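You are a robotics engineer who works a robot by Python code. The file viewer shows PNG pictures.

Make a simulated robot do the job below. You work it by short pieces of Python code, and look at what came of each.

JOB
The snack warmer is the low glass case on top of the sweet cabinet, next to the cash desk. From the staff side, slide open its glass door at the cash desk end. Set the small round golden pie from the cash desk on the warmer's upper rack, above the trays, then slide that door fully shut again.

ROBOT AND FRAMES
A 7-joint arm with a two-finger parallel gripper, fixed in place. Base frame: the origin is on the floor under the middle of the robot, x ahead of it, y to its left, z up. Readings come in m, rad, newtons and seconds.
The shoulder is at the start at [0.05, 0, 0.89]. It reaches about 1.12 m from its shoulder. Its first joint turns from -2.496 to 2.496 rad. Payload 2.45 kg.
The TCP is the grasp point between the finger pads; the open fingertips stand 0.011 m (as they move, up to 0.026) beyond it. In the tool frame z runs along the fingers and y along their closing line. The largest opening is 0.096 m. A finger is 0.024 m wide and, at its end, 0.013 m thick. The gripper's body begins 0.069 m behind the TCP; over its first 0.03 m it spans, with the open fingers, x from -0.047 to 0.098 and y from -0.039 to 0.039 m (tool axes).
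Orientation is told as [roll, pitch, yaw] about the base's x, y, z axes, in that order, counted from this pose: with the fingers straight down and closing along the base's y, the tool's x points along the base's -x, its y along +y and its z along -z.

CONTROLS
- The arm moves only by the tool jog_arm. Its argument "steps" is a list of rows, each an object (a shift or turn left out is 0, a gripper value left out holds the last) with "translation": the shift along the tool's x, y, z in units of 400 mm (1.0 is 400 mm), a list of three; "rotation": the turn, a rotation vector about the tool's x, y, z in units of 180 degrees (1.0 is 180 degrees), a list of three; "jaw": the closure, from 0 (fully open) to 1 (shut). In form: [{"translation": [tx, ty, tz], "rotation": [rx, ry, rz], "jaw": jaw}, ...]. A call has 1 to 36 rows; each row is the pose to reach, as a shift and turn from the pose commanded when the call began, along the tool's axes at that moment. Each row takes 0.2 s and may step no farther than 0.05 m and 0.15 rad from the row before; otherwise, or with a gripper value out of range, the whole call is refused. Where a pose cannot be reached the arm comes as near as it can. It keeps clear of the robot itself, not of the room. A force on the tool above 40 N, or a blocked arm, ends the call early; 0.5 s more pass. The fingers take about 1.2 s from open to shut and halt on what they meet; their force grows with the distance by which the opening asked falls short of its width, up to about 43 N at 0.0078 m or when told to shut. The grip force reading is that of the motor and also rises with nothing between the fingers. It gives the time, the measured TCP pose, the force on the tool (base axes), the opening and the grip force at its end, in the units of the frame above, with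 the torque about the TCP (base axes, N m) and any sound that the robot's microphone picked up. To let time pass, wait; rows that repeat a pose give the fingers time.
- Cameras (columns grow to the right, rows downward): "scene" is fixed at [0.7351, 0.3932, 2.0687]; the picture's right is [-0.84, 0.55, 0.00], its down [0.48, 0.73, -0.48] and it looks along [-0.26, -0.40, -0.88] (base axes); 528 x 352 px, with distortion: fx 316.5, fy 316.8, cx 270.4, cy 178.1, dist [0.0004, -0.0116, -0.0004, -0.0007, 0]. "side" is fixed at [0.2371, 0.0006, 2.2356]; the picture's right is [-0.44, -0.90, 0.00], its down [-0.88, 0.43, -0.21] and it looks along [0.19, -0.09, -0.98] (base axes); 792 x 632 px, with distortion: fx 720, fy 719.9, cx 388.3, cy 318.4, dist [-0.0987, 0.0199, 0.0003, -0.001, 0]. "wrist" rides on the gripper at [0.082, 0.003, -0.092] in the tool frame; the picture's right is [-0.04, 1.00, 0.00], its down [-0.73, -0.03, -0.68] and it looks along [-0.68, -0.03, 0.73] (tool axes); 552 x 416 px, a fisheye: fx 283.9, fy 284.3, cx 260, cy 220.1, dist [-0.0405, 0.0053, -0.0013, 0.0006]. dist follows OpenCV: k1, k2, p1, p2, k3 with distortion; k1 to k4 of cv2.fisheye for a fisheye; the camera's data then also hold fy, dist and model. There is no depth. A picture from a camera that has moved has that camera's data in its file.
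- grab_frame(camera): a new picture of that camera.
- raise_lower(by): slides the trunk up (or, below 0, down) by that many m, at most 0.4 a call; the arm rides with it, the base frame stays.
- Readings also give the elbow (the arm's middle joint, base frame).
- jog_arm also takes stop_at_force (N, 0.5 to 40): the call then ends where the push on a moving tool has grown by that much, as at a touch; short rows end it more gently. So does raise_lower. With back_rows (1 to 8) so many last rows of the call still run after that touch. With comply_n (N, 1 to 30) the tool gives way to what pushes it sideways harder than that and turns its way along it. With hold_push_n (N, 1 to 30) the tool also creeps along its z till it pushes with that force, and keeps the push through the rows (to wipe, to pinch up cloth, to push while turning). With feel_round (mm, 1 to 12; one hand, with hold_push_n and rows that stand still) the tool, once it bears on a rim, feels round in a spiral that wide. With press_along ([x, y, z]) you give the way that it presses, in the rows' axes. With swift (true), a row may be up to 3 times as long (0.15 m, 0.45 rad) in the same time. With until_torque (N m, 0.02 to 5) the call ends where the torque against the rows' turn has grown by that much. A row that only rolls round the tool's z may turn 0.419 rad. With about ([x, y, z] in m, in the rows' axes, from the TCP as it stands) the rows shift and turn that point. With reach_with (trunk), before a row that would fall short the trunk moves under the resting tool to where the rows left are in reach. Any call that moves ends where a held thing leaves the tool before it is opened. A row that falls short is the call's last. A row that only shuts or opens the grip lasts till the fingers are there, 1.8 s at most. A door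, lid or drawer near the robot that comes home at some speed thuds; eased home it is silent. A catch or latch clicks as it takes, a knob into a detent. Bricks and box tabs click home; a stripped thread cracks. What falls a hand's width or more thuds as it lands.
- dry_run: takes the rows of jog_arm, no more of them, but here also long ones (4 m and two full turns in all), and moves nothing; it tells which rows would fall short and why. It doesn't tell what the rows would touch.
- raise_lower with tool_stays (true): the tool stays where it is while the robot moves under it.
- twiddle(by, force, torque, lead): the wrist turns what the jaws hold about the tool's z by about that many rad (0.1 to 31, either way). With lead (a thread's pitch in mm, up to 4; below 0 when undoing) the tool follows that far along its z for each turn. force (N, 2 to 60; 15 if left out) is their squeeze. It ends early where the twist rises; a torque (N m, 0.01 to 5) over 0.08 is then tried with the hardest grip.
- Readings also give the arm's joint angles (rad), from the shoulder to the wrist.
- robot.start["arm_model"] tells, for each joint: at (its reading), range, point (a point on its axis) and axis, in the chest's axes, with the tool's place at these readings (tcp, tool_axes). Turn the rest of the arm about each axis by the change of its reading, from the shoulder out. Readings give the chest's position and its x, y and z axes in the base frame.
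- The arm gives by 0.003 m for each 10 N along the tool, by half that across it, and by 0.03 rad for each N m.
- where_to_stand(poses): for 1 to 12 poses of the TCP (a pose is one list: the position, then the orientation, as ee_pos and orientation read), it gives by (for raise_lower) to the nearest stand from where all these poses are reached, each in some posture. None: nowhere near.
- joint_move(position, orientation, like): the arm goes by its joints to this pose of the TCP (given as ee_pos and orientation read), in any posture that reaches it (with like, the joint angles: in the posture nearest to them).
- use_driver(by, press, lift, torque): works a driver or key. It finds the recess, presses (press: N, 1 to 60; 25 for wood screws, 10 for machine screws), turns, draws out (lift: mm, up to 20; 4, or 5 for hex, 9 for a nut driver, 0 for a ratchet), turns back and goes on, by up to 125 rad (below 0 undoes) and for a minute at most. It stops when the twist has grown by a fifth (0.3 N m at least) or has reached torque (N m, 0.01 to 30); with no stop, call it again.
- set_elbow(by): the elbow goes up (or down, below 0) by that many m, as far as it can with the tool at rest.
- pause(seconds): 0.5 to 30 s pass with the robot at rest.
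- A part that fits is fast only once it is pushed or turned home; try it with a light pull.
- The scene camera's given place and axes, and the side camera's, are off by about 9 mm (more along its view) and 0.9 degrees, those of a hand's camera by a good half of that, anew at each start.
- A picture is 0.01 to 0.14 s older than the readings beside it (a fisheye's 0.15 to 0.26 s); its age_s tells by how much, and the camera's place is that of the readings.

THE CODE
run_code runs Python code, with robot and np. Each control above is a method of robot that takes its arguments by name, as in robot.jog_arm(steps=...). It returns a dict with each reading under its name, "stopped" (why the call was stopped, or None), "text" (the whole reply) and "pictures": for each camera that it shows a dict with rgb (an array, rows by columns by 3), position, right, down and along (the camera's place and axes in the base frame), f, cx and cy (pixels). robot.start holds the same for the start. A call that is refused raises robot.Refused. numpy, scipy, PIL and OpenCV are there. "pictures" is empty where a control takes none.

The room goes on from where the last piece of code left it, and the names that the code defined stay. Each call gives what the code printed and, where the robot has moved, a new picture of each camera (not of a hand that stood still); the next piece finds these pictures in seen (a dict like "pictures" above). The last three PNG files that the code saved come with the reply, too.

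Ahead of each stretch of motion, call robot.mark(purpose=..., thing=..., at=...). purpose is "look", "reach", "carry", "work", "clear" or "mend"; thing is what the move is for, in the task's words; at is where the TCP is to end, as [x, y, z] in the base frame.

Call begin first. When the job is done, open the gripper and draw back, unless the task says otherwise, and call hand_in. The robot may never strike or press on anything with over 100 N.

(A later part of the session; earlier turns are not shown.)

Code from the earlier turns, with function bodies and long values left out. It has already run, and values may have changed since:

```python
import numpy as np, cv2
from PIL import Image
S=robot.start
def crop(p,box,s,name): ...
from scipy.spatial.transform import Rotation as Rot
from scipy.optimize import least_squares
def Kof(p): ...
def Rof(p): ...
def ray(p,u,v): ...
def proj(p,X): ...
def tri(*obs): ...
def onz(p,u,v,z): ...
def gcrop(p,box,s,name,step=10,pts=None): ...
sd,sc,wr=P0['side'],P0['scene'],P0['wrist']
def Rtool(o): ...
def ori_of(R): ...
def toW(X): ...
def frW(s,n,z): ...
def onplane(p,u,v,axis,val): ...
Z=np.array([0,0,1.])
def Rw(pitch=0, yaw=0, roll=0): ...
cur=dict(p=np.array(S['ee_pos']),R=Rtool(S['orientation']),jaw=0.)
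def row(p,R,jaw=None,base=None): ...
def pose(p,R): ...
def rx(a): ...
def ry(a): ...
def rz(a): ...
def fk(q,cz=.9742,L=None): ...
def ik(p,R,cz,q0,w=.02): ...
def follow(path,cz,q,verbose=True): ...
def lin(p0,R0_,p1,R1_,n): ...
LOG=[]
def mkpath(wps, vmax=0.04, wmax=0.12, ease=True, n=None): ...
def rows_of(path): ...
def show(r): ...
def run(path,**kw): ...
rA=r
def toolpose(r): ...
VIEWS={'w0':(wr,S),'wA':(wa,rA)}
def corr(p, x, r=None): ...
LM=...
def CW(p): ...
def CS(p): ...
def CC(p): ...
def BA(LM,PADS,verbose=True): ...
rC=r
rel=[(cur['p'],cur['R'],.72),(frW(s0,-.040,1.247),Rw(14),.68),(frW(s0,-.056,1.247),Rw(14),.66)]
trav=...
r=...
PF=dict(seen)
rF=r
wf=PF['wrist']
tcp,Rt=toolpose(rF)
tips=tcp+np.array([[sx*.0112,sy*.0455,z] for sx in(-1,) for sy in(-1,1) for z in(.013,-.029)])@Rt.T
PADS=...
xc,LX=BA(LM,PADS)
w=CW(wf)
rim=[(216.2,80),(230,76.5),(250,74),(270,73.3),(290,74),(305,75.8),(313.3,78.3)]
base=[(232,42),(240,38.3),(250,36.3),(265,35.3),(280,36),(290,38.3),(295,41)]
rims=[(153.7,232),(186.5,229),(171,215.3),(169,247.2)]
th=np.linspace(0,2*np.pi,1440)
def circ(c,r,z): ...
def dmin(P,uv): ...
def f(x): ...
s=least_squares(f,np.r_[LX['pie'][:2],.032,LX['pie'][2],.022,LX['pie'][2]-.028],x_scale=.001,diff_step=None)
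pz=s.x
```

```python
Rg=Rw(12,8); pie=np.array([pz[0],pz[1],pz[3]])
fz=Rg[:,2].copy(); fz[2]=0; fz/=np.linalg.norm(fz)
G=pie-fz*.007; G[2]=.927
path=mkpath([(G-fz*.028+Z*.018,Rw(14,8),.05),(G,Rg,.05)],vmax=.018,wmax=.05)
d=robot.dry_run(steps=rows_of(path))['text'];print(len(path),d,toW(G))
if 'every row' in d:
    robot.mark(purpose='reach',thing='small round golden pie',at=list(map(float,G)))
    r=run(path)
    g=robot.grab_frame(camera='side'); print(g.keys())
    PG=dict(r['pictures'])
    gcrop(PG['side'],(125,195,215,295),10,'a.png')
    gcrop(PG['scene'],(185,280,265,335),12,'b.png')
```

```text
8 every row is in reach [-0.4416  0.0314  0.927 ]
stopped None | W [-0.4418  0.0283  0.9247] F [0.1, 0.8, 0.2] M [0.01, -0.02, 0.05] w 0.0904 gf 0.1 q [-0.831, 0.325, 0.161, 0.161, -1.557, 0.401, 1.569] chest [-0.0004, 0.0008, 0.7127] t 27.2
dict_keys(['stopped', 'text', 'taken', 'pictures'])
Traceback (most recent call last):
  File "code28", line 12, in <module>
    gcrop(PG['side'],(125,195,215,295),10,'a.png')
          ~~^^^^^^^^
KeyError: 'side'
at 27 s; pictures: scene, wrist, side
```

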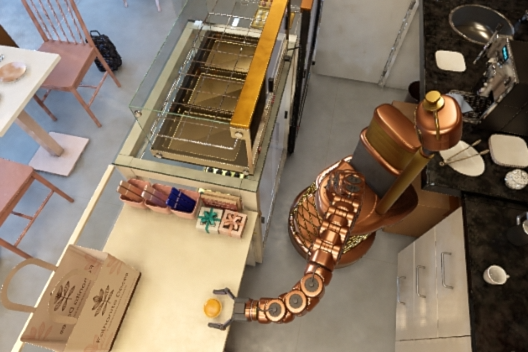

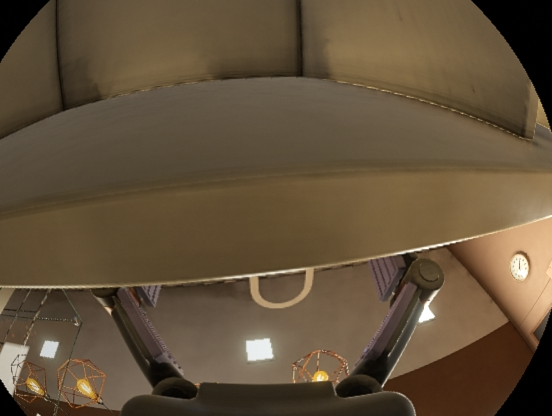

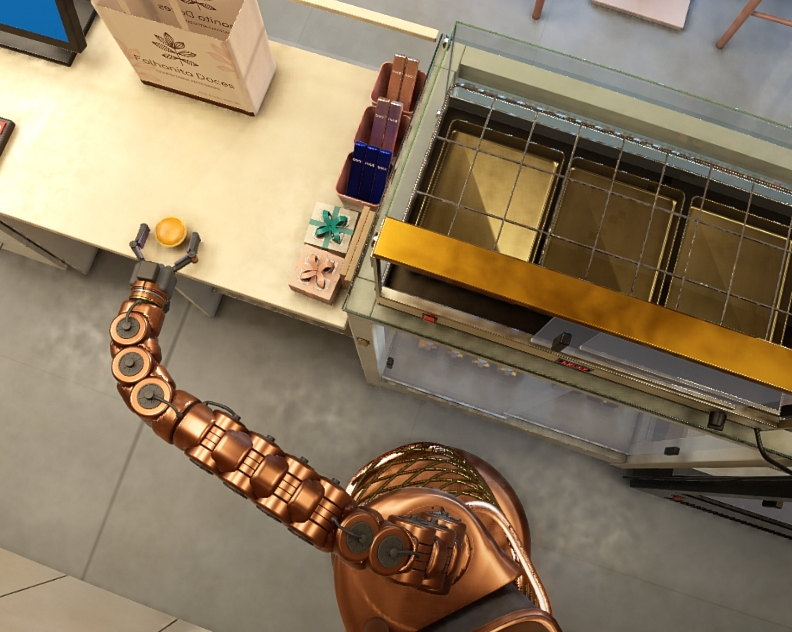

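```python
PG=dict(seen); rG=r
gcrop(PG['side'],(125,195,215,295),10,'a.png')
gcrop(PG['scene'],(185,280,265,335),12,'b.png')
tcp,Rt=toolpose(rG); print('pie in tool',Rt.T@(pie-tcp), 'rot err',Rot.from_matrix(Rt@cur['R'].T).as_rotvec(), 'pos err',tcp-cur['p'])
for x in LOG: 
    q=np.array(x['joint angles']); p,R,_=fk(q,x['chest position'][2]); print((np.array(x['ee_pos'])-p).round(4),Rot.from_matrix(Rtool(x['orientation'])@R.T).as_rotvec().round(4))
```

```text
pie in tool [-0.0063272  -0.00066772  0.00884792] rot err [-0.00184904 -0.00316604  0.00049289] pos err [-0.00197165  0.00229853 -0.0023    ]
[ 0.0003 -0.0008  0.0014] [-0.0005  0.0009  0.    ]
[ 0.0001 -0.0004  0.0021] [ 0.0027 -0.0019  0.0007]
[ 0.0006 -0.0017 -0.0028] [ 0.0002  0.0075 -0.0033]
[-0.0003 -0.0008  0.0019] [ 0.0004 -0.0025 -0.0006]
[ 0.001   0.0002 -0.0007] [-0.003   0.0007  0.0021]
[ 0.     -0.001  -0.0005] [0.0001 0.0007 0.0032]
[0.0019 0.0012 0.0022] [-0.0021  0.0004 -0.0004]
[-0.0016 -0.0004  0.0006] [ 0.0002 -0.0016  0.0029]
[-0.0006 -0.0012 -0.0012] [-0.001   0.0002  0.    ]
[-0.0016 -0.0016  0.0001] [ 0.0002  0.0004 -0.0048]
at 27 s; pictures: a.png, b.png
```

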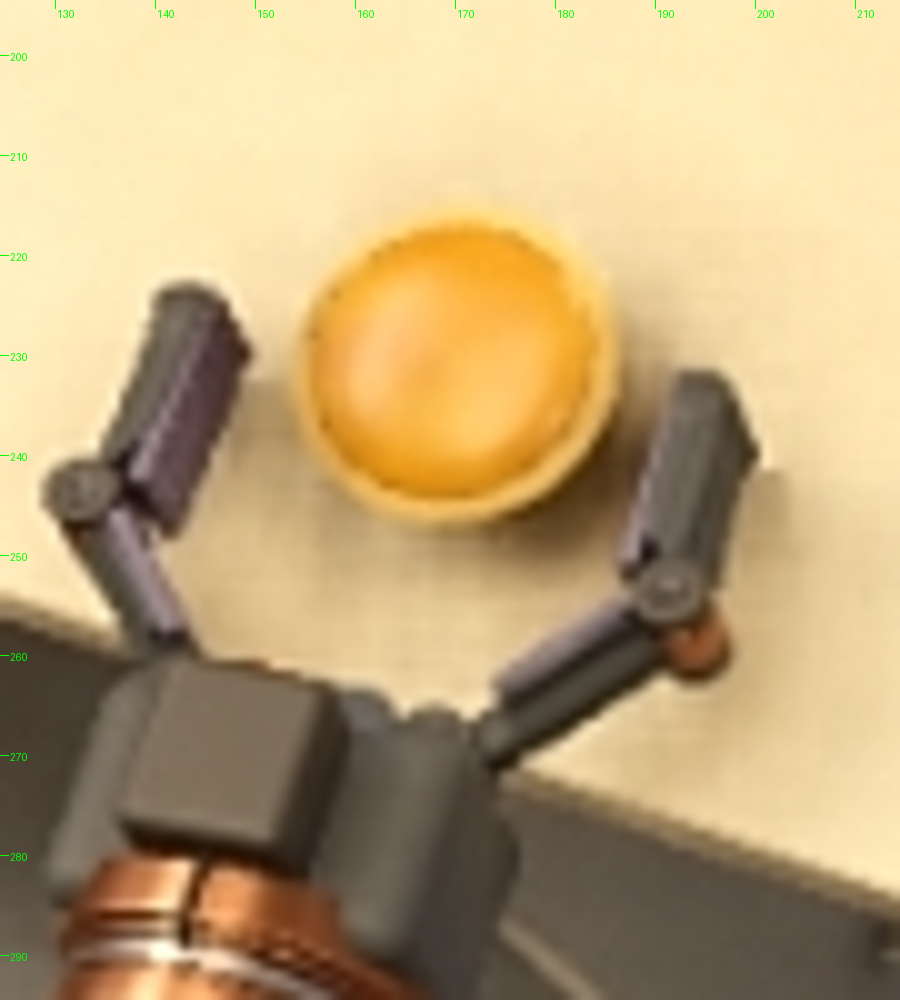

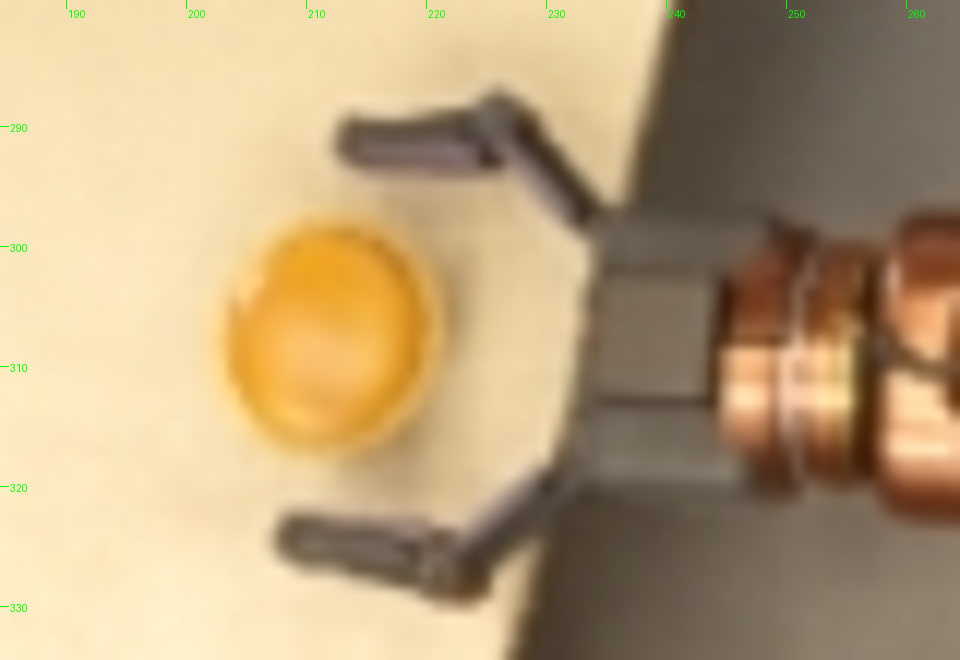

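```python
def sync(r): cur.update(p=np.array(r['ee_pos'],float),R=Rtool(r['orientation']))
sync(rG)
G2=cur['p']+fz*.004+Z*.002
r=run([(G2,cur['R'],.18),(G2,cur['R'],.375),(G2,cur['R'],.375)])
```

```text
stopped stopped in row 3: the held thing left the tool; the commanded pose is now the measured one | W [-0.442   0.0331  0.9274] F [-0.8, 0.2, 0.5] M [-0.02, -0.01, 0.01] w 0.0604 gf 2.9 q [-0.826, 0.328, 0.162, 0.154, -1.548, 0.4, 1.55] chest [-0.0004, 0.0008, 0.7127] t 29.0
t: 29.0
ee_pos: [0.8216, 0.1913, 0.9274]
orientation: [0.002, -1.367, -0.64]
force: [-0.8, 0.2, 0.5]
mean force: [0.13, 0.16, 0.29]
moment: [-0.02, -0.01, 0.01]
grip_width: 0.0604
grasp_force: 2.9
joint angles: [-0.826, 0.328, 0.162, 0.154, -1.548, 0.4, 1.55]
elbow: [0.4103, 0.2494, 1.0005]
joints allow a turn about the tool's z of: [2.269, -4.538]
trunk travel left (down, up): [-0.288, 0.352]
chest position: [-0.0004, 0.0008, 0.7127]
chest axes: [[1.0, 0.0, 0.0], [0.0, 1.0, -0.0002], [0.0, 0.0002, 1.0]]
stops so far: 1
stopped in row 3: the held thing left the tool; the commanded pose is now the measured one
at 29 s; pictures: scene, wrist, side
```

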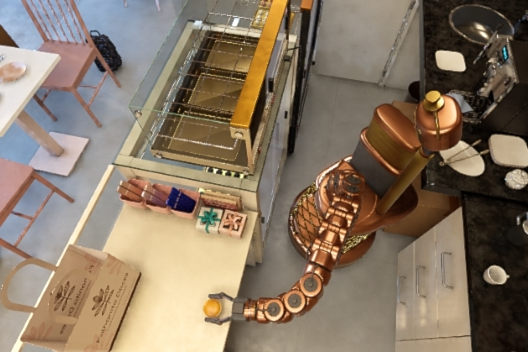

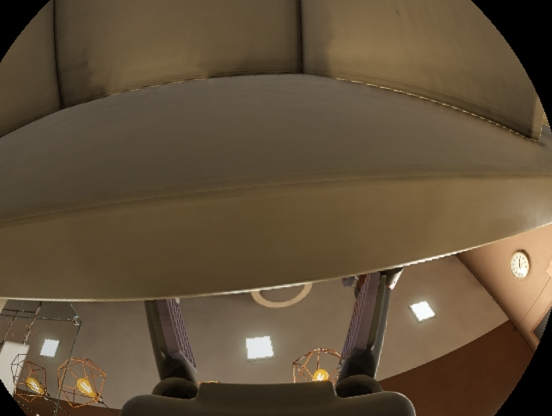

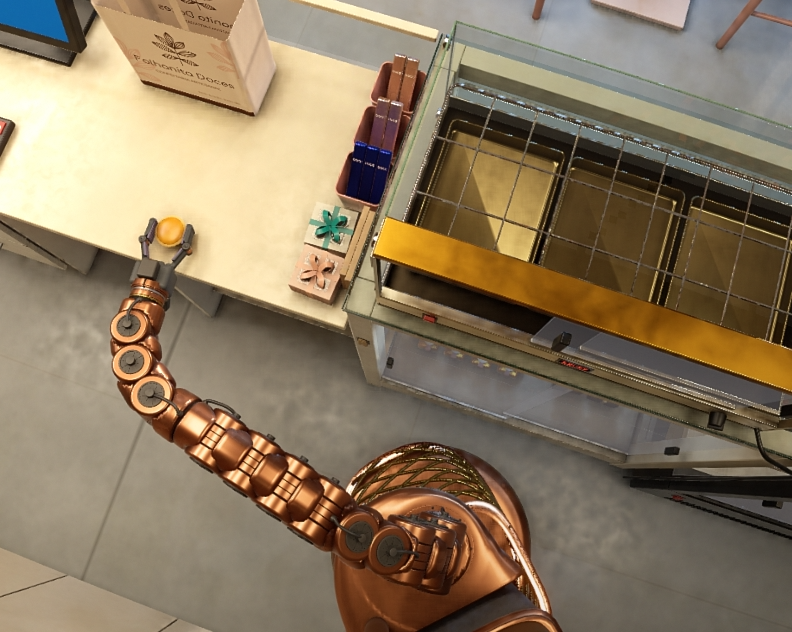

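```python
PH=dict(seen); rH=r
gcrop(PH['side'],(125,195,215,295),10,'a.png')
gcrop(PH['scene'],(185,280,265,335),12,'b.png')
```

```text
at 29 s; pictures: a.png, b.png
```

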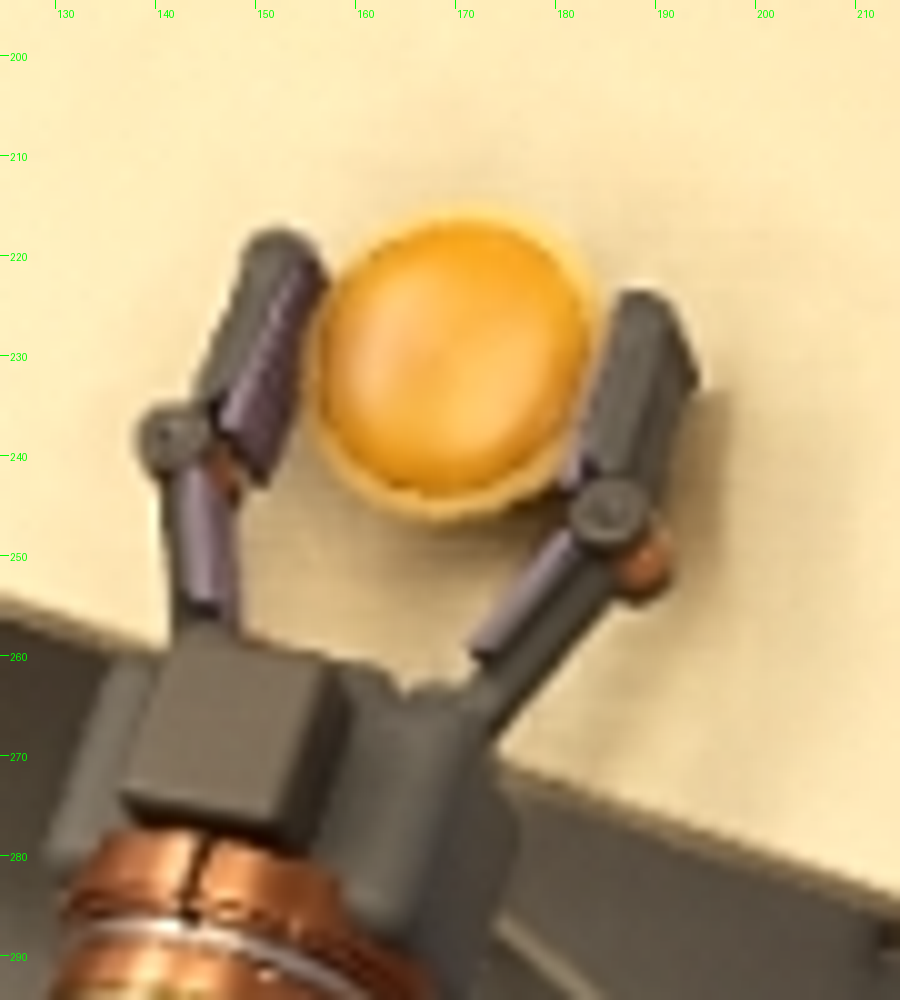

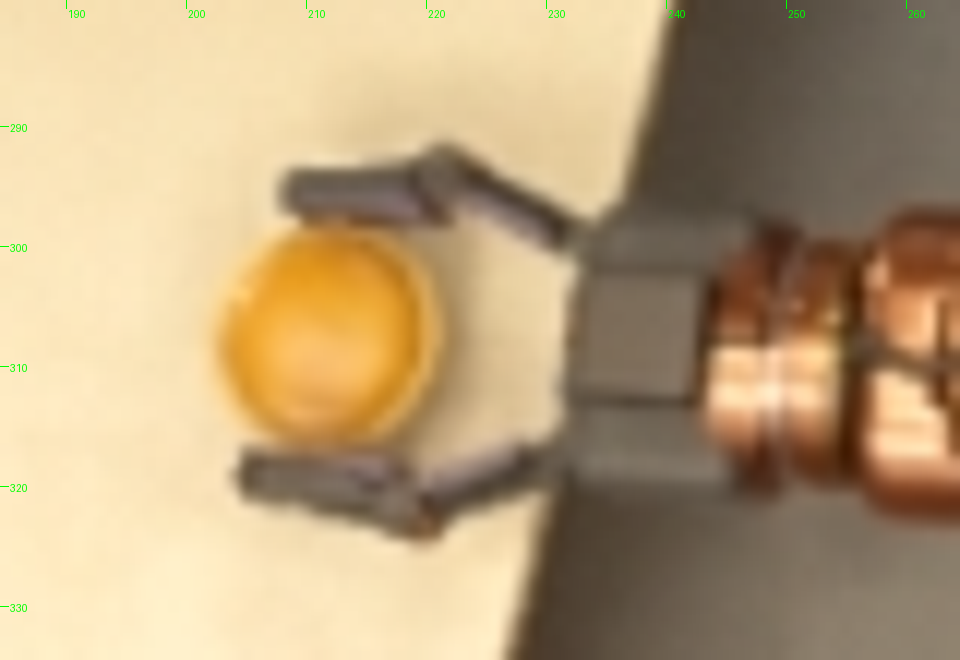

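```python
r=run([(cur['p'],cur['R'],.409)])
```

```text
stopped None | W [-0.4421  0.0327  0.9275] F [-0.3, 0.8, 0.7] M [0.0, 0.0, -0.05] w 0.0568 gf 2.2 q [-0.826, 0.328, 0.161, 0.154, -1.548, 0.4, 1.55] chest [-0.0004, 0.0008, 0.7127] t 29.6
at 30 s; pictures: scene, wrist, side
```

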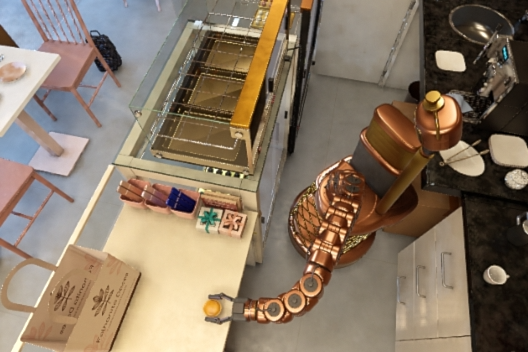

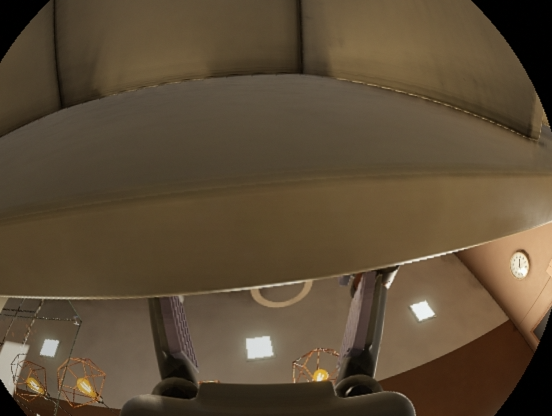

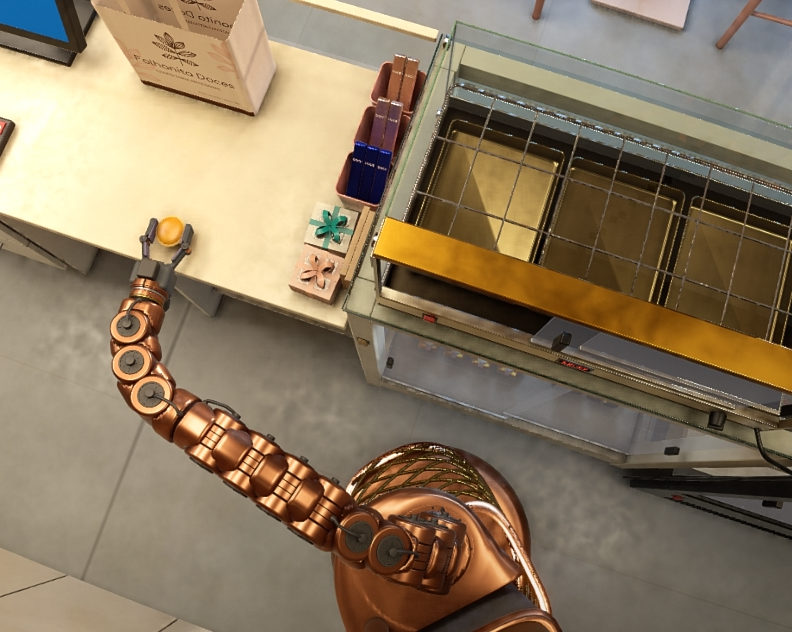

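```python
PI=dict(seen); rI=r
def strip(ps,cam,box,s,name):
    ims=[Image.fromarray(p[cam]['rgb']).crop(box).resize((int((box[2]-box[0])*s),int((box[3]-box[1])*s)),Image.BICUBIC) for p in ps]
    c=Image.new('RGB',(sum(i.width for i in ims),ims[0].height))
    x=0
    for i in ims: c.paste(i,(x,0)); x+=i.width
    c.save(name)
strip([PG,PH,PI],'side',(140,205,200,265),9,'a.png')
strip([PG,PH,PI],'scene',(196,287,232,327),14,'b.png')
strip([PH,PI],'wrist',(130,250,420,400),2.7,'c.png')
print(rI['text'])
```

```text
t: 29.6
ee_pos: [0.8214, 0.1917, 0.9275]
orientation: [0.0, -1.367, -0.64]
force: [-0.3, 0.8, 0.7]
mean force: [-0.63, 0.01, 0.63]
moment: [0.0, 0.0, -0.05]
grip_width: 0.0568
grasp_force: 2.2
joint angles: [-0.826, 0.328, 0.161, 0.154, -1.548, 0.4, 1.55]
elbow: [0.4105, 0.251, 1.0009]
joints allow a turn about the tool's z of: [2.269, -4.538]
trunk travel left (down, up): [-0.288, 0.352]
chest position: [-0.0004, 0.0008, 0.7127]
chest axes: [[1.0, 0.0, 0.0], [0.0, 1.0, -0.0002], [0.0, 0.0002, 1.0]]
stops so far: 1
at 30 s; pictures: a.png, b.png, c.png
```

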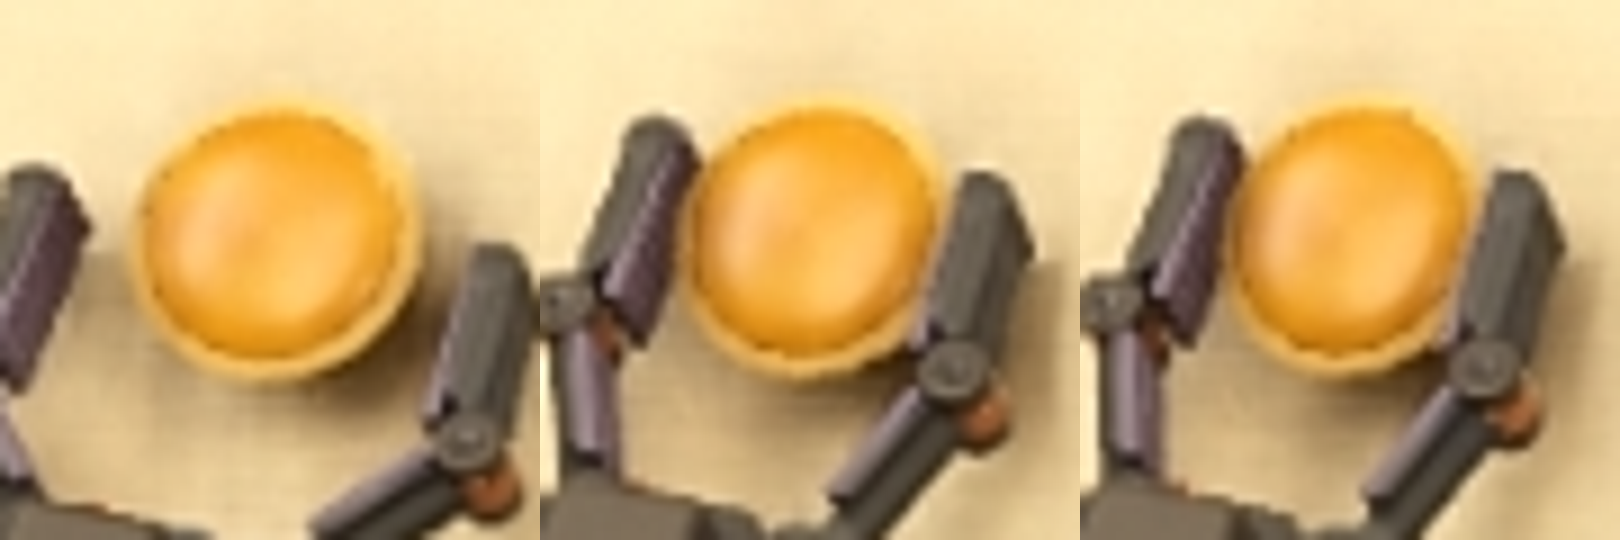

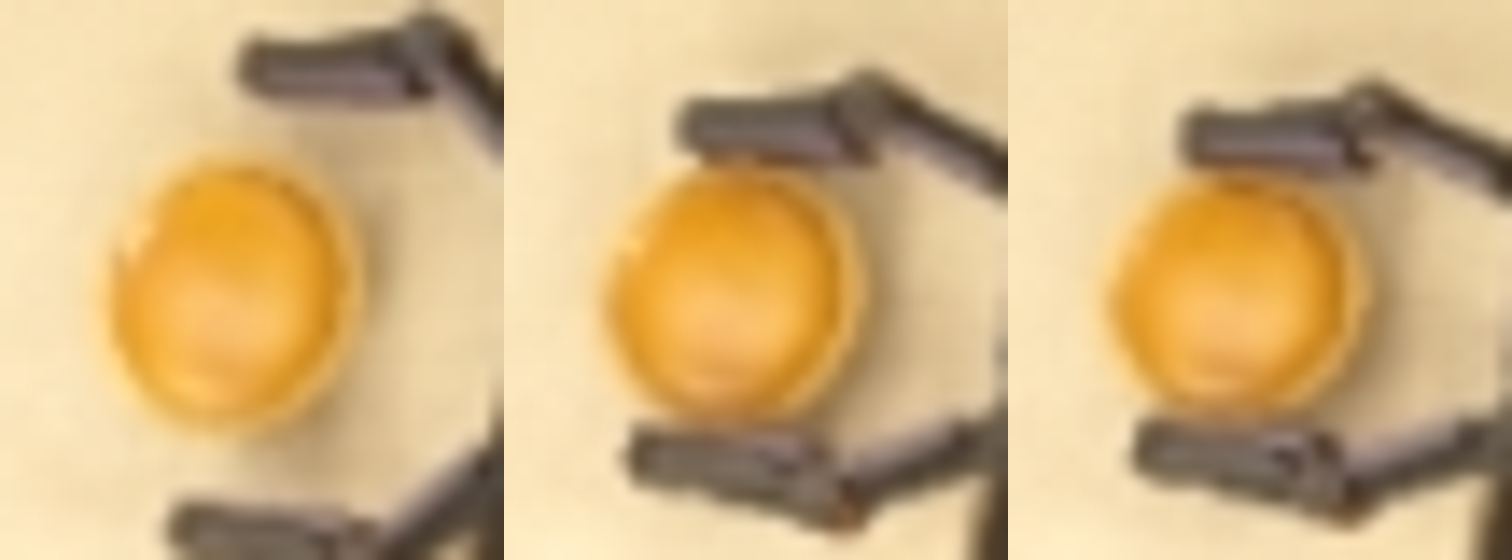

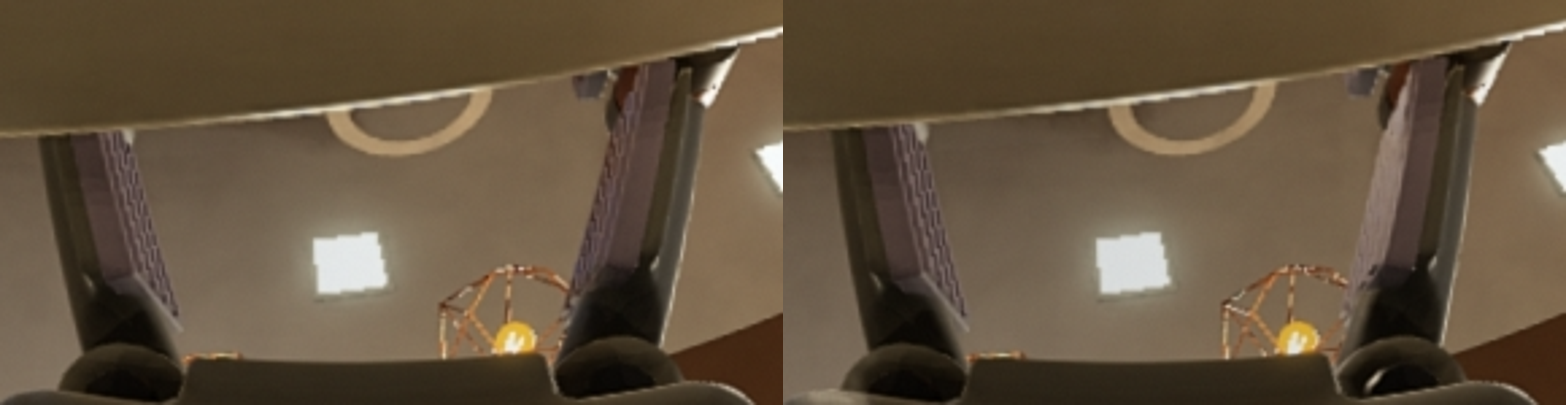

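```python
robot.mark(purpose='carry',thing='small round golden pie',at=list(map(float,frW(.143,.142,1.245))))
path=mkpath([(cur['p']+Z*.04,cur['R'],.409)],vmax=.011)
r=run(path); print(r['text'])
```

```text
stopped None | W [-0.4421  0.0339  0.9675] F [0.5, -0.4, -0.8] M [0.0, -0.04, 0.0] w 0.0568 gf 1.9 q [-0.808, 0.333, 0.141, 0.119, -1.473, 0.407, 1.405] chest [-0.0003, 0.0008, 0.7127] t 31.3
t: 31.3
ee_pos: [0.8223, 0.1908, 0.9675]
orientation: [-0.003, -1.366, -0.635]
force: [0.5, -0.4, -0.8]
moment: [0.0, -0.04, 0.0]
grip_width: 0.0568
grasp_force: 1.9
joint angles: [-0.808, 0.333, 0.141, 0.119, -1.473, 0.407, 1.405]
elbow: [0.4084, 0.2499, 1.0082]
joints allow a turn about the tool's z of: [2.269, -4.363]
trunk travel left (down, up): [-0.288, 0.352]
chest position: [-0.0003, 0.0008, 0.7127]
chest axes: [[1.0, 0.0, -0.0001], [0.0, 1.0, -0.0003], [0.0001, 0.0003, 1.0]]
stops so far: 1
at 31 s; pictures: scene, wrist, side
```

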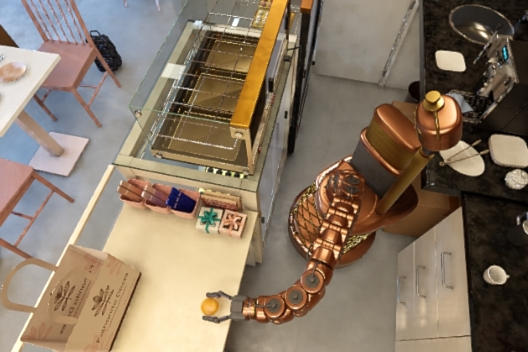

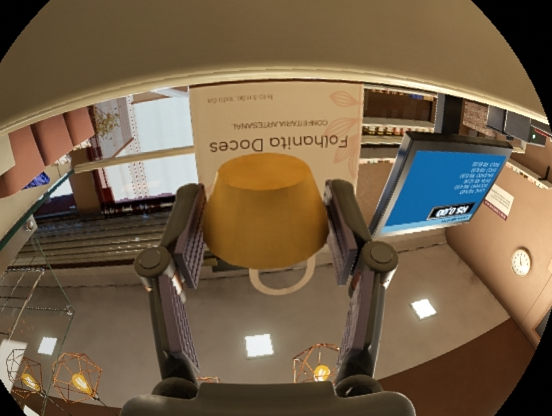

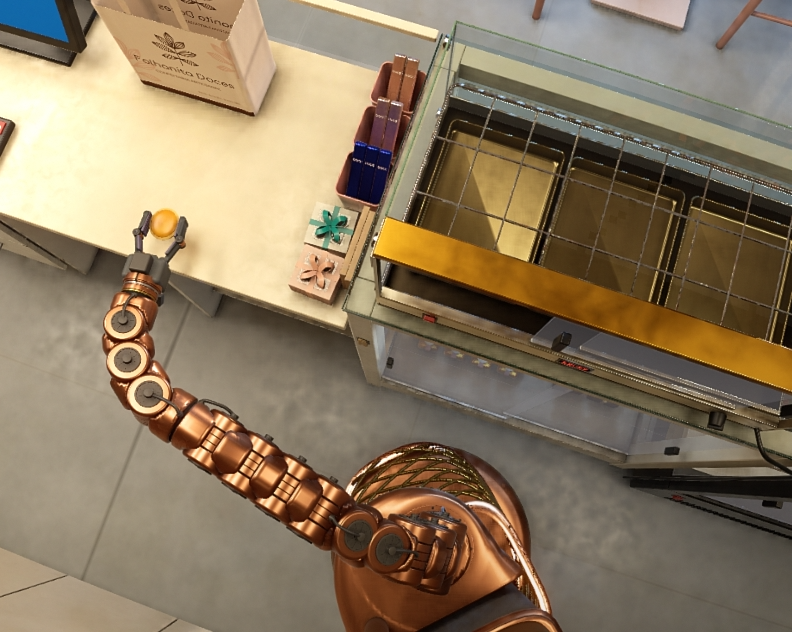

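```python
PJ=dict(seen); rJ=r; wj=PJ['wrist']; w=CW(wj)
tcp,Rt=toolpose(rJ); tI,RI=toolpose(rI)
d_=tcp-tI
cb=circ(pie[:2]+d_[:2],.0206,pz[5]+d_[2])[::40]; cr=circ(pie[:2]+d_[:2],.0316,pz[3]+d_[2])[::40]
gcrop(wj,(160,130,380,300),6,'a.png',pts=proj(w,np.r_[cb,cr]))
sync(rJ)
carry=mkpath([(frW(-.39,.005,1.06),Rw(12,8),.409),(frW(-.25,-.06,1.18),Rw(12,8),.409),(frW(-.09,-.08,1.245),Rw(12,6),.409),(frW(.05,-.075,1.265),Rw(12,3),.409),(frW(.125,-.045,1.268),Rw(12,0),.409),(frW(.143,.02,1.266),Rw(12,0),.409)],vmax=.028)
print(len(carry),robot.dry_run(steps=rows_of(carry+[(frW(.143,.142,1.255),Rw(12),.409),(frW(.143,.142,1.24),Rw(12),.409)]))['text'])
for p,R,j in carry: print(toW(p),end=' ')
```

```text
30 every row is in reach
[-0.4384  0.0316  0.9763] [-0.4298  0.0266  0.9947] [-0.4174  0.0196  1.0185] [-0.4038  0.0122  1.0408] [-0.389   0.0045  1.0613] [-0.3728 -0.0044  1.0806] [-0.3552 -0.0144  1.0994] [-0.3363 -0.025   1.1173] [-0.3163 -0.0354  1.1344] [-0.2955 -0.0451  1.1504] [-0.2741 -0.0534  1.1652] [-0.2522 -0.0595  1.1787] [-0.2296 -0.0641  1.1913] [-0.2056 -0.0686  1.2035] [-0.1806 -0.0726  1.215 ] [-0.1548 -0.076   1.2255] [-0.1287 -0.0785  1.2347] [-0.1024 -0.0798  1.2421] [-0.0762 -0.0799  1.2478] [-0.0493 -0.0796  1.2529] [-0.0219 -0.0788  1.2573] [ 0.0055 -0.0777  1.261 ] [ 0.0325 -0.0762  1.2637] [ 0.0592 -0.0739  1.2655] [ 0.0888 -0.0663  1.2669] [ 0.1148 -0.054   1.2678] [ 0.1291 -0.0386  1.268 ] [ 0.1385 -0.0145  1.2674] [0.1425 0.0084 1.2665] [0.143 0.02  1.266]
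at 31 s; pictures: scene, wrist, side, a.png
```

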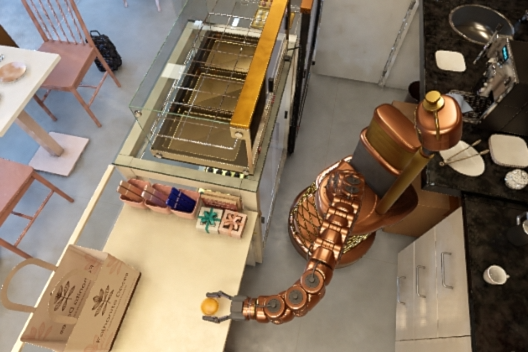

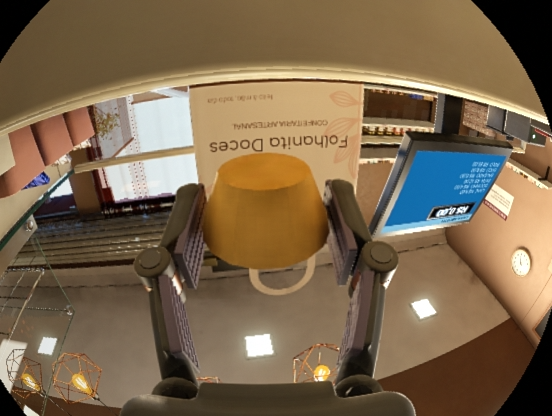

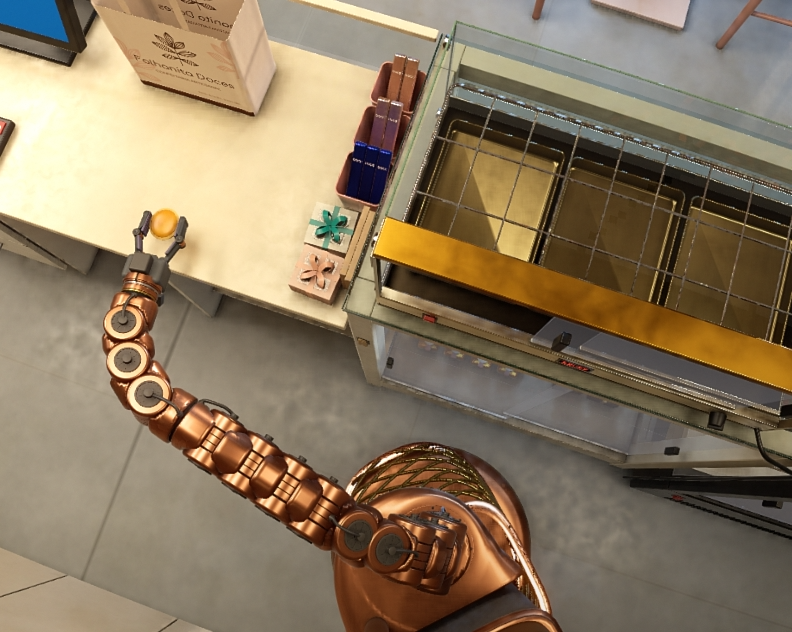

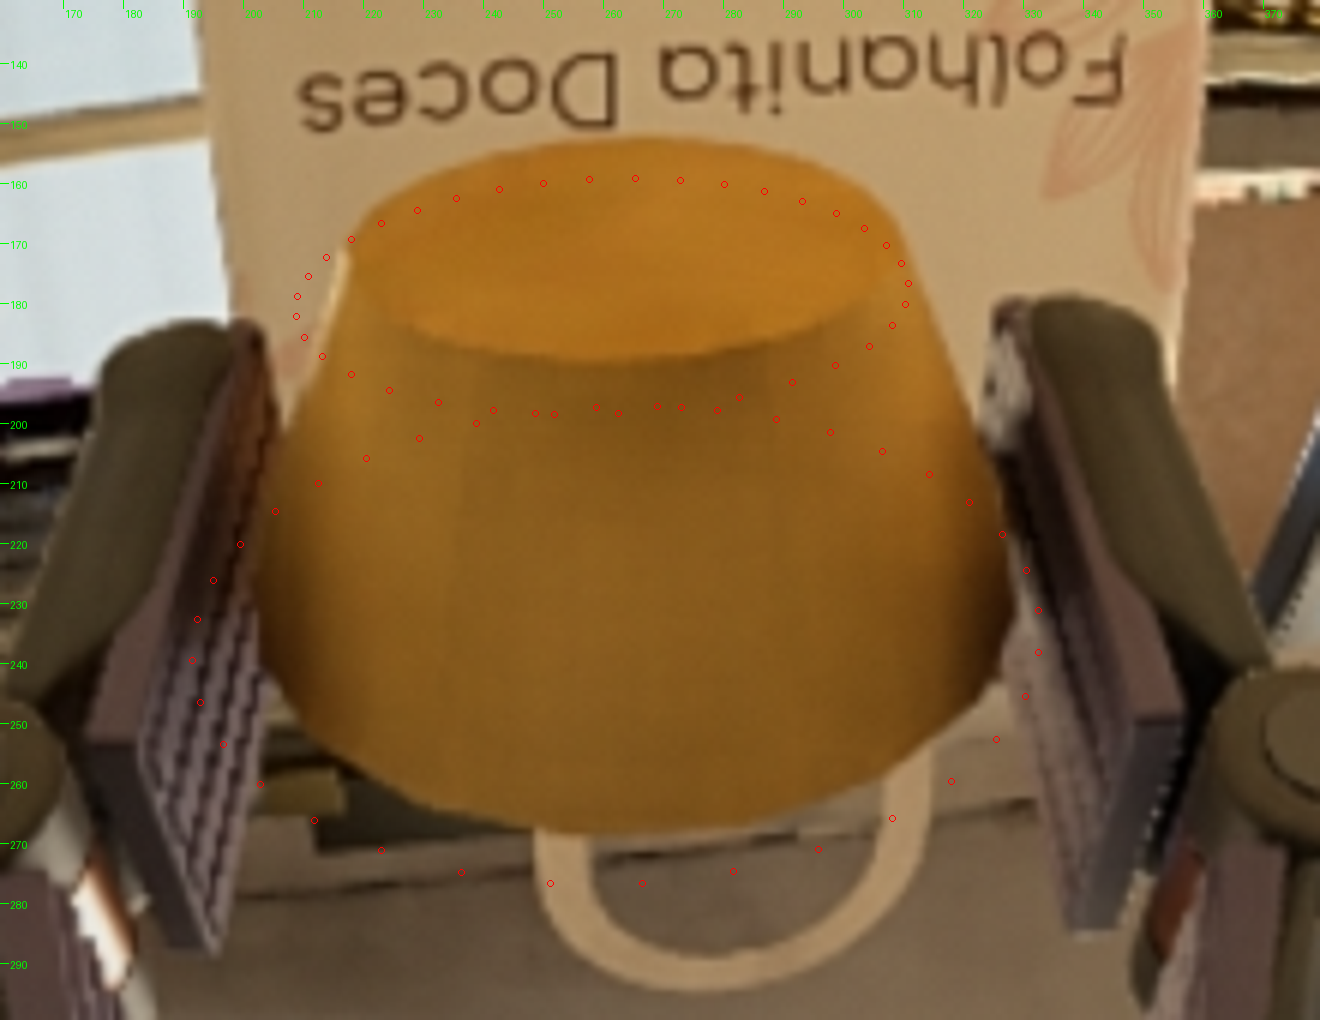

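```python
path=mkpath([(frW(-.40,.018,1.04),Rw(12,8),.409),(frW(-.31,-.012,1.135),Rw(12,8),.409)],vmax=.028)
r=run(path)
g=robot.grab_frame(camera='wrist')['pictures']
strip([PJ,g],'wrist',(170,135,370,295),4,'a.png')
```

```text
stopped None | W [-0.31   -0.0115  1.1332] F [1.0, 0.4, -1.5] M [-0.01, 0.01, 0.0] w 0.0568 gf 2.0 q [-0.77, 0.162, 0.08, 0.22, -1.454, 0.454, 1.319] chest [-0.0004, 0.0007, 0.7127] t 33.8
at 34 s; pictures: scene, wrist, side, a.png
```

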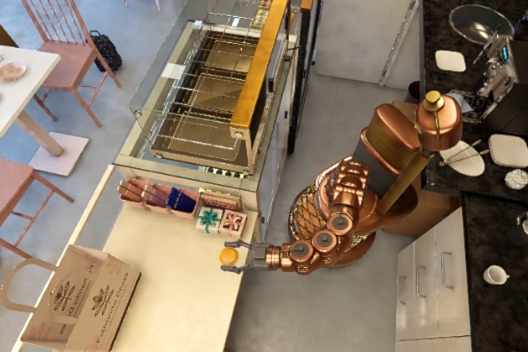

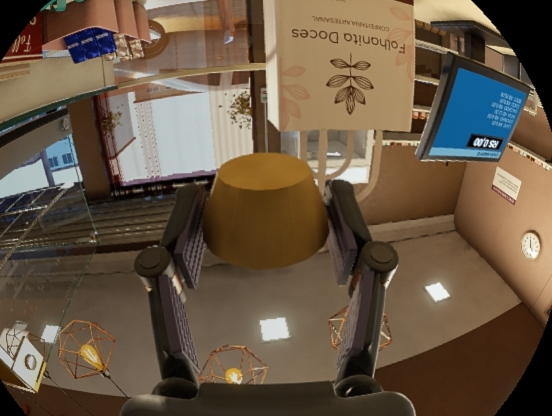

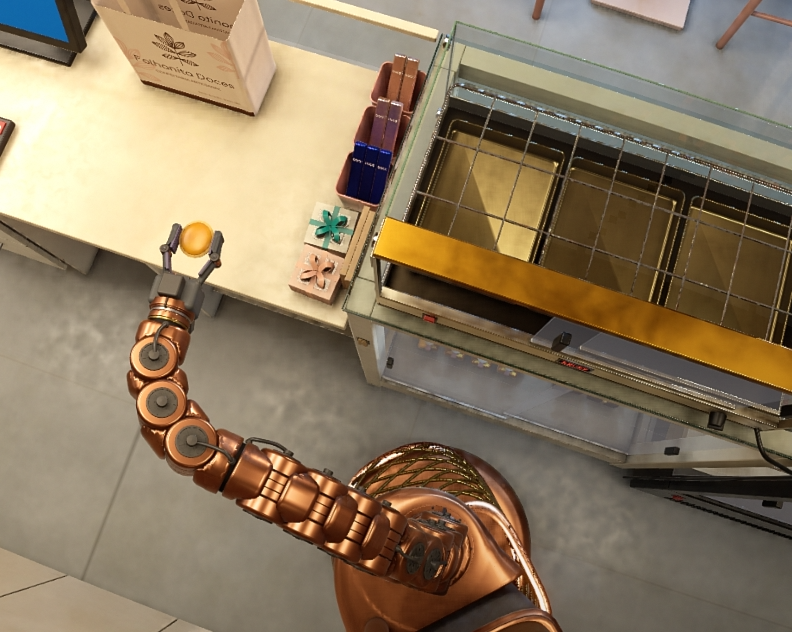

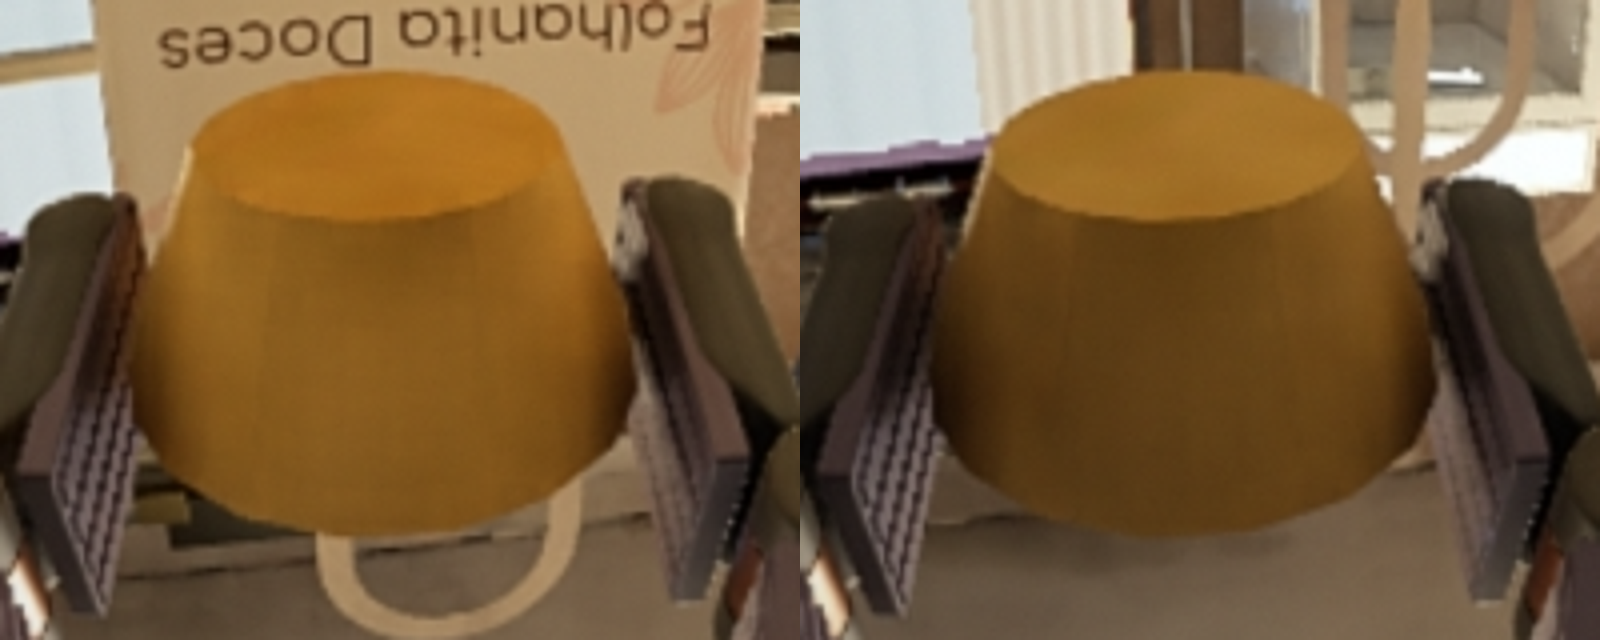

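```python
PK=dict(seen); rK=r; tcp,Rt=toolpose(rK)
gcrop(PK['side'],(120,210,240,390),7,'a.png')
gcrop(PK['scene'],(210,230,330,285),11,'b.png')
```

```text
at 34 s; pictures: a.png, b.png
```

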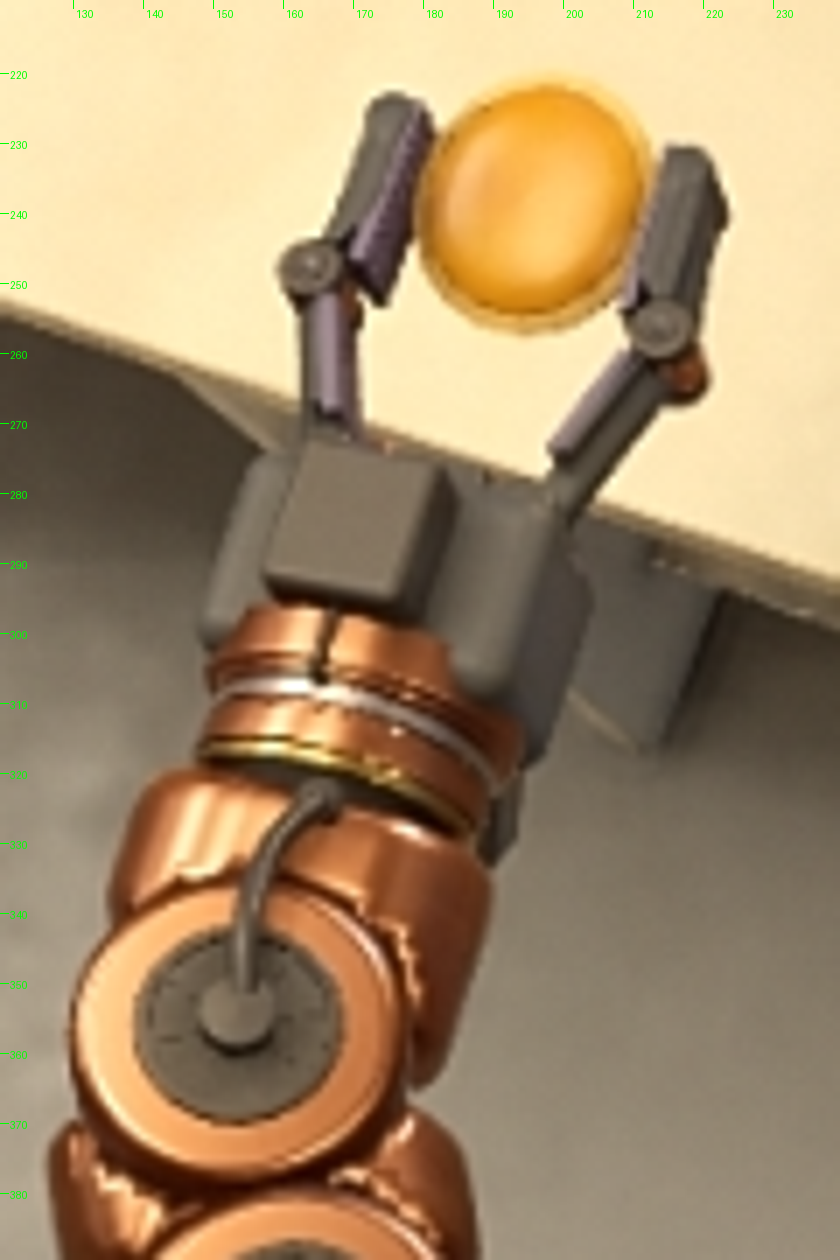

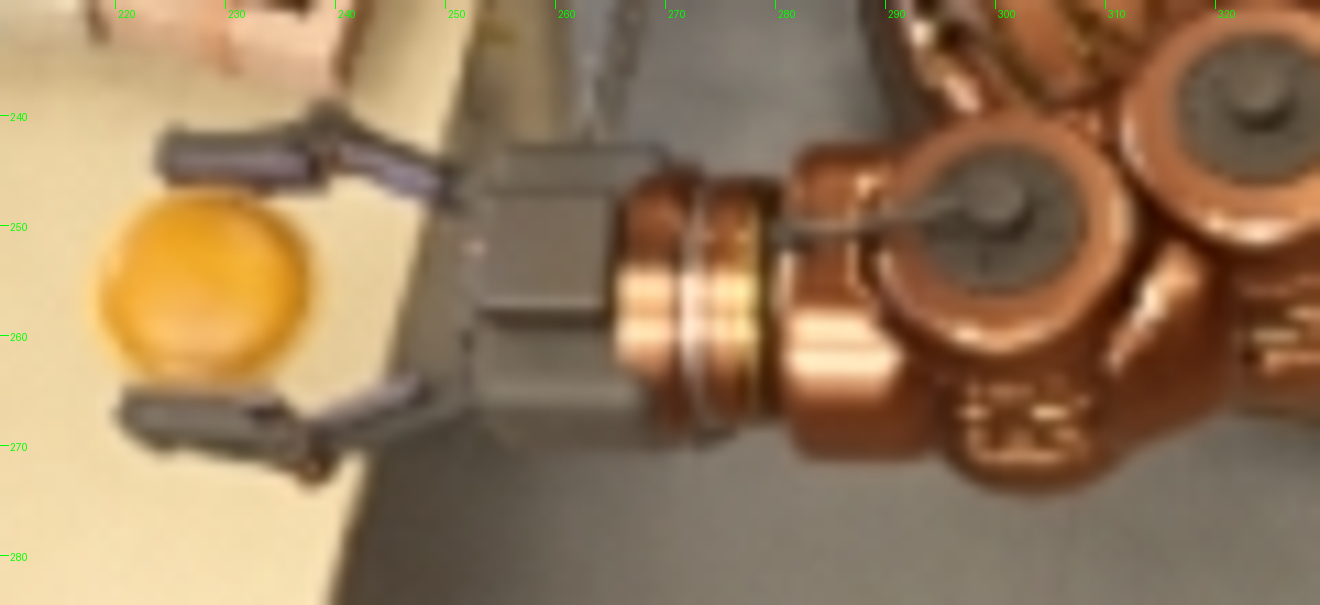

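```python
s_=CS(sd);c_=CC(sc)
feat={'hub':((153.3,354),(300,248)),'cable root':((165,323),(280.3,250.5)),'hub front rim':((157,336),(289,251)),'bump rear left':((157.5,292),(264,257.5)),'pie':((195.7,238.5),(228.3,255.5))}
T={}
for k,(a,b) in feat.items():
    X,e=tri((s_,*a),(c_,*b)); T[k]=Rt.T@(X-tcp); print(k,T[k].round(4),e)
for zt in(1.245,1.256):
    print(zt,{k:toW(frW(.143,.142,zt)+Rw(12)@v) for k,v in T.items()})
```

```text
hub [-0.0445 -0.0126 -0.2107] [0.0002, 0.0002]
cable root [-0.0301 -0.0089 -0.155 ] [0.0007, 0.0007]
hub front rim [-0.0366 -0.0062 -0.18  ] [0.0001, 0.0001]
bump rear left [-0.04    0.0141 -0.1127] [0.0008, 0.0008]
pie [-0.0014 -0.0001  0.006 ] [0.0001, 0.0001]
1.245 {'hub': array([ 0.1556, -0.0549,  1.3323]), 'cable root': array([ 0.1519, -0.0033,  1.3067]), 'hub front rim': array([ 0.1492, -0.0265,  1.3182]), 'bump rear left': array([0.1289, 0.0401, 1.3075]), 'pie': array([0.1431, 0.1481, 1.2451])}
1.256 {'hub': array([ 0.1556, -0.0549,  1.3433]), 'cable root': array([ 0.1519, -0.0033,  1.3177]), 'hub front rim': array([ 0.1492, -0.0265,  1.3292]), 'bump rear left': array([0.1289, 0.0401, 1.3185]), 'pie': array([0.1431, 0.1481, 1.2561])}
at 34 s; pictures: none, as the robot has not moved
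```

```python
A=np.zeros((3,3));b=np.zeros(3)
for rr,uv in[(S,(309.3,126.7)),(rA,(332,156.5)),(rC,(306.8,161.2))]:
    p,R=toolpose(rr);o,d=ray(c_,*uv);o=R.T@(o-p);d=R.T@d;M=np.eye(3)-np.outer(d,d);A+=M;b+=M@o
camb=np.linalg.solve(A,b);print('camera housing centre in tool',camb.round(4))
for zt in(1.245,1.262): print(toW(frW(.143,.141,zt)+Rw(12)@camb))
print('crossing from side at rack height',[onplane(s_,503.5,219.5,'z',z) for z in(1.216,1.22,1.225)])
print('tray rim',toW(tri((s_,451,121),(c_,162,145.5))[0]),'base far corner',toW(tri((s_,449,95.5),(c_,151,149))[0]))
sync(rK)
carry=mkpath([(frW(-.2,-.055,1.205),Rw(12,8),.409),(frW(-.07,-.075,1.252),Rw(12,6),.409),(frW(.05,-.072,1.267),Rw(12,3),.409),(frW(.125,-.04,1.27),Rw(12,0),.409),(frW(.143,.03,1.268),Rw(12,0),.409),(frW(.144,.14,1.262),Rw(12,0),.409)],vmax=.028)
print(len(carry),robot.dry_run(steps=rows_of(carry+[(frW(.144,.14,1.24),Rw(12),.409)]))['text'])
for p,R,j in carry: print(toW(p),end=' ')
```

```text
camera housing centre in tool [ 0.0949  0.0038 -0.1087]
[0.1392 0.0149 1.1748]
[0.1392 0.0149 1.1918]
crossing from side at rack height [array([0.1435, 0.1497, 1.216 ]), array([0.1433, 0.1482, 1.22  ]), array([0.1431, 0.1462, 1.225 ])]
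tray rim [0.0147 0.3222 1.1361] base far corner [-0.0028  0.3633  1.1306]
26 every row is in reach
[-0.303  -0.0153  1.139 ] [-0.2876 -0.0231  1.1511] [-0.2665 -0.0329  1.1664] [-0.2446 -0.0416  1.1806] [-0.222  -0.0492  1.1937] [-0.1988 -0.0553  1.2056] [-0.1747 -0.0608  1.2167] [-0.1496 -0.0661  1.2275] [-0.1238 -0.0706  1.2372] [-0.0976 -0.0737  1.2455] [-0.0713 -0.075   1.2518] [-0.0444 -0.0749  1.2564] [-0.0169 -0.0744  1.2605] [ 0.0107 -0.0737  1.2638] [ 0.0378 -0.0726  1.2662] [ 0.065  -0.07    1.2678] [ 0.0946 -0.0607  1.2691] [ 0.1186 -0.0468  1.2699] [ 0.1307 -0.0291  1.2699] [ 0.139  -0.0017  1.2691] [0.1429 0.0278 1.2681] [0.1434 0.0549 1.267 ] [0.1437 0.0821 1.2656] [0.1439 0.1095 1.264 ] [0.144  0.1303 1.2627] [0.144 0.14  1.262]
at 34 s; pictures: scene, wrist, side
```

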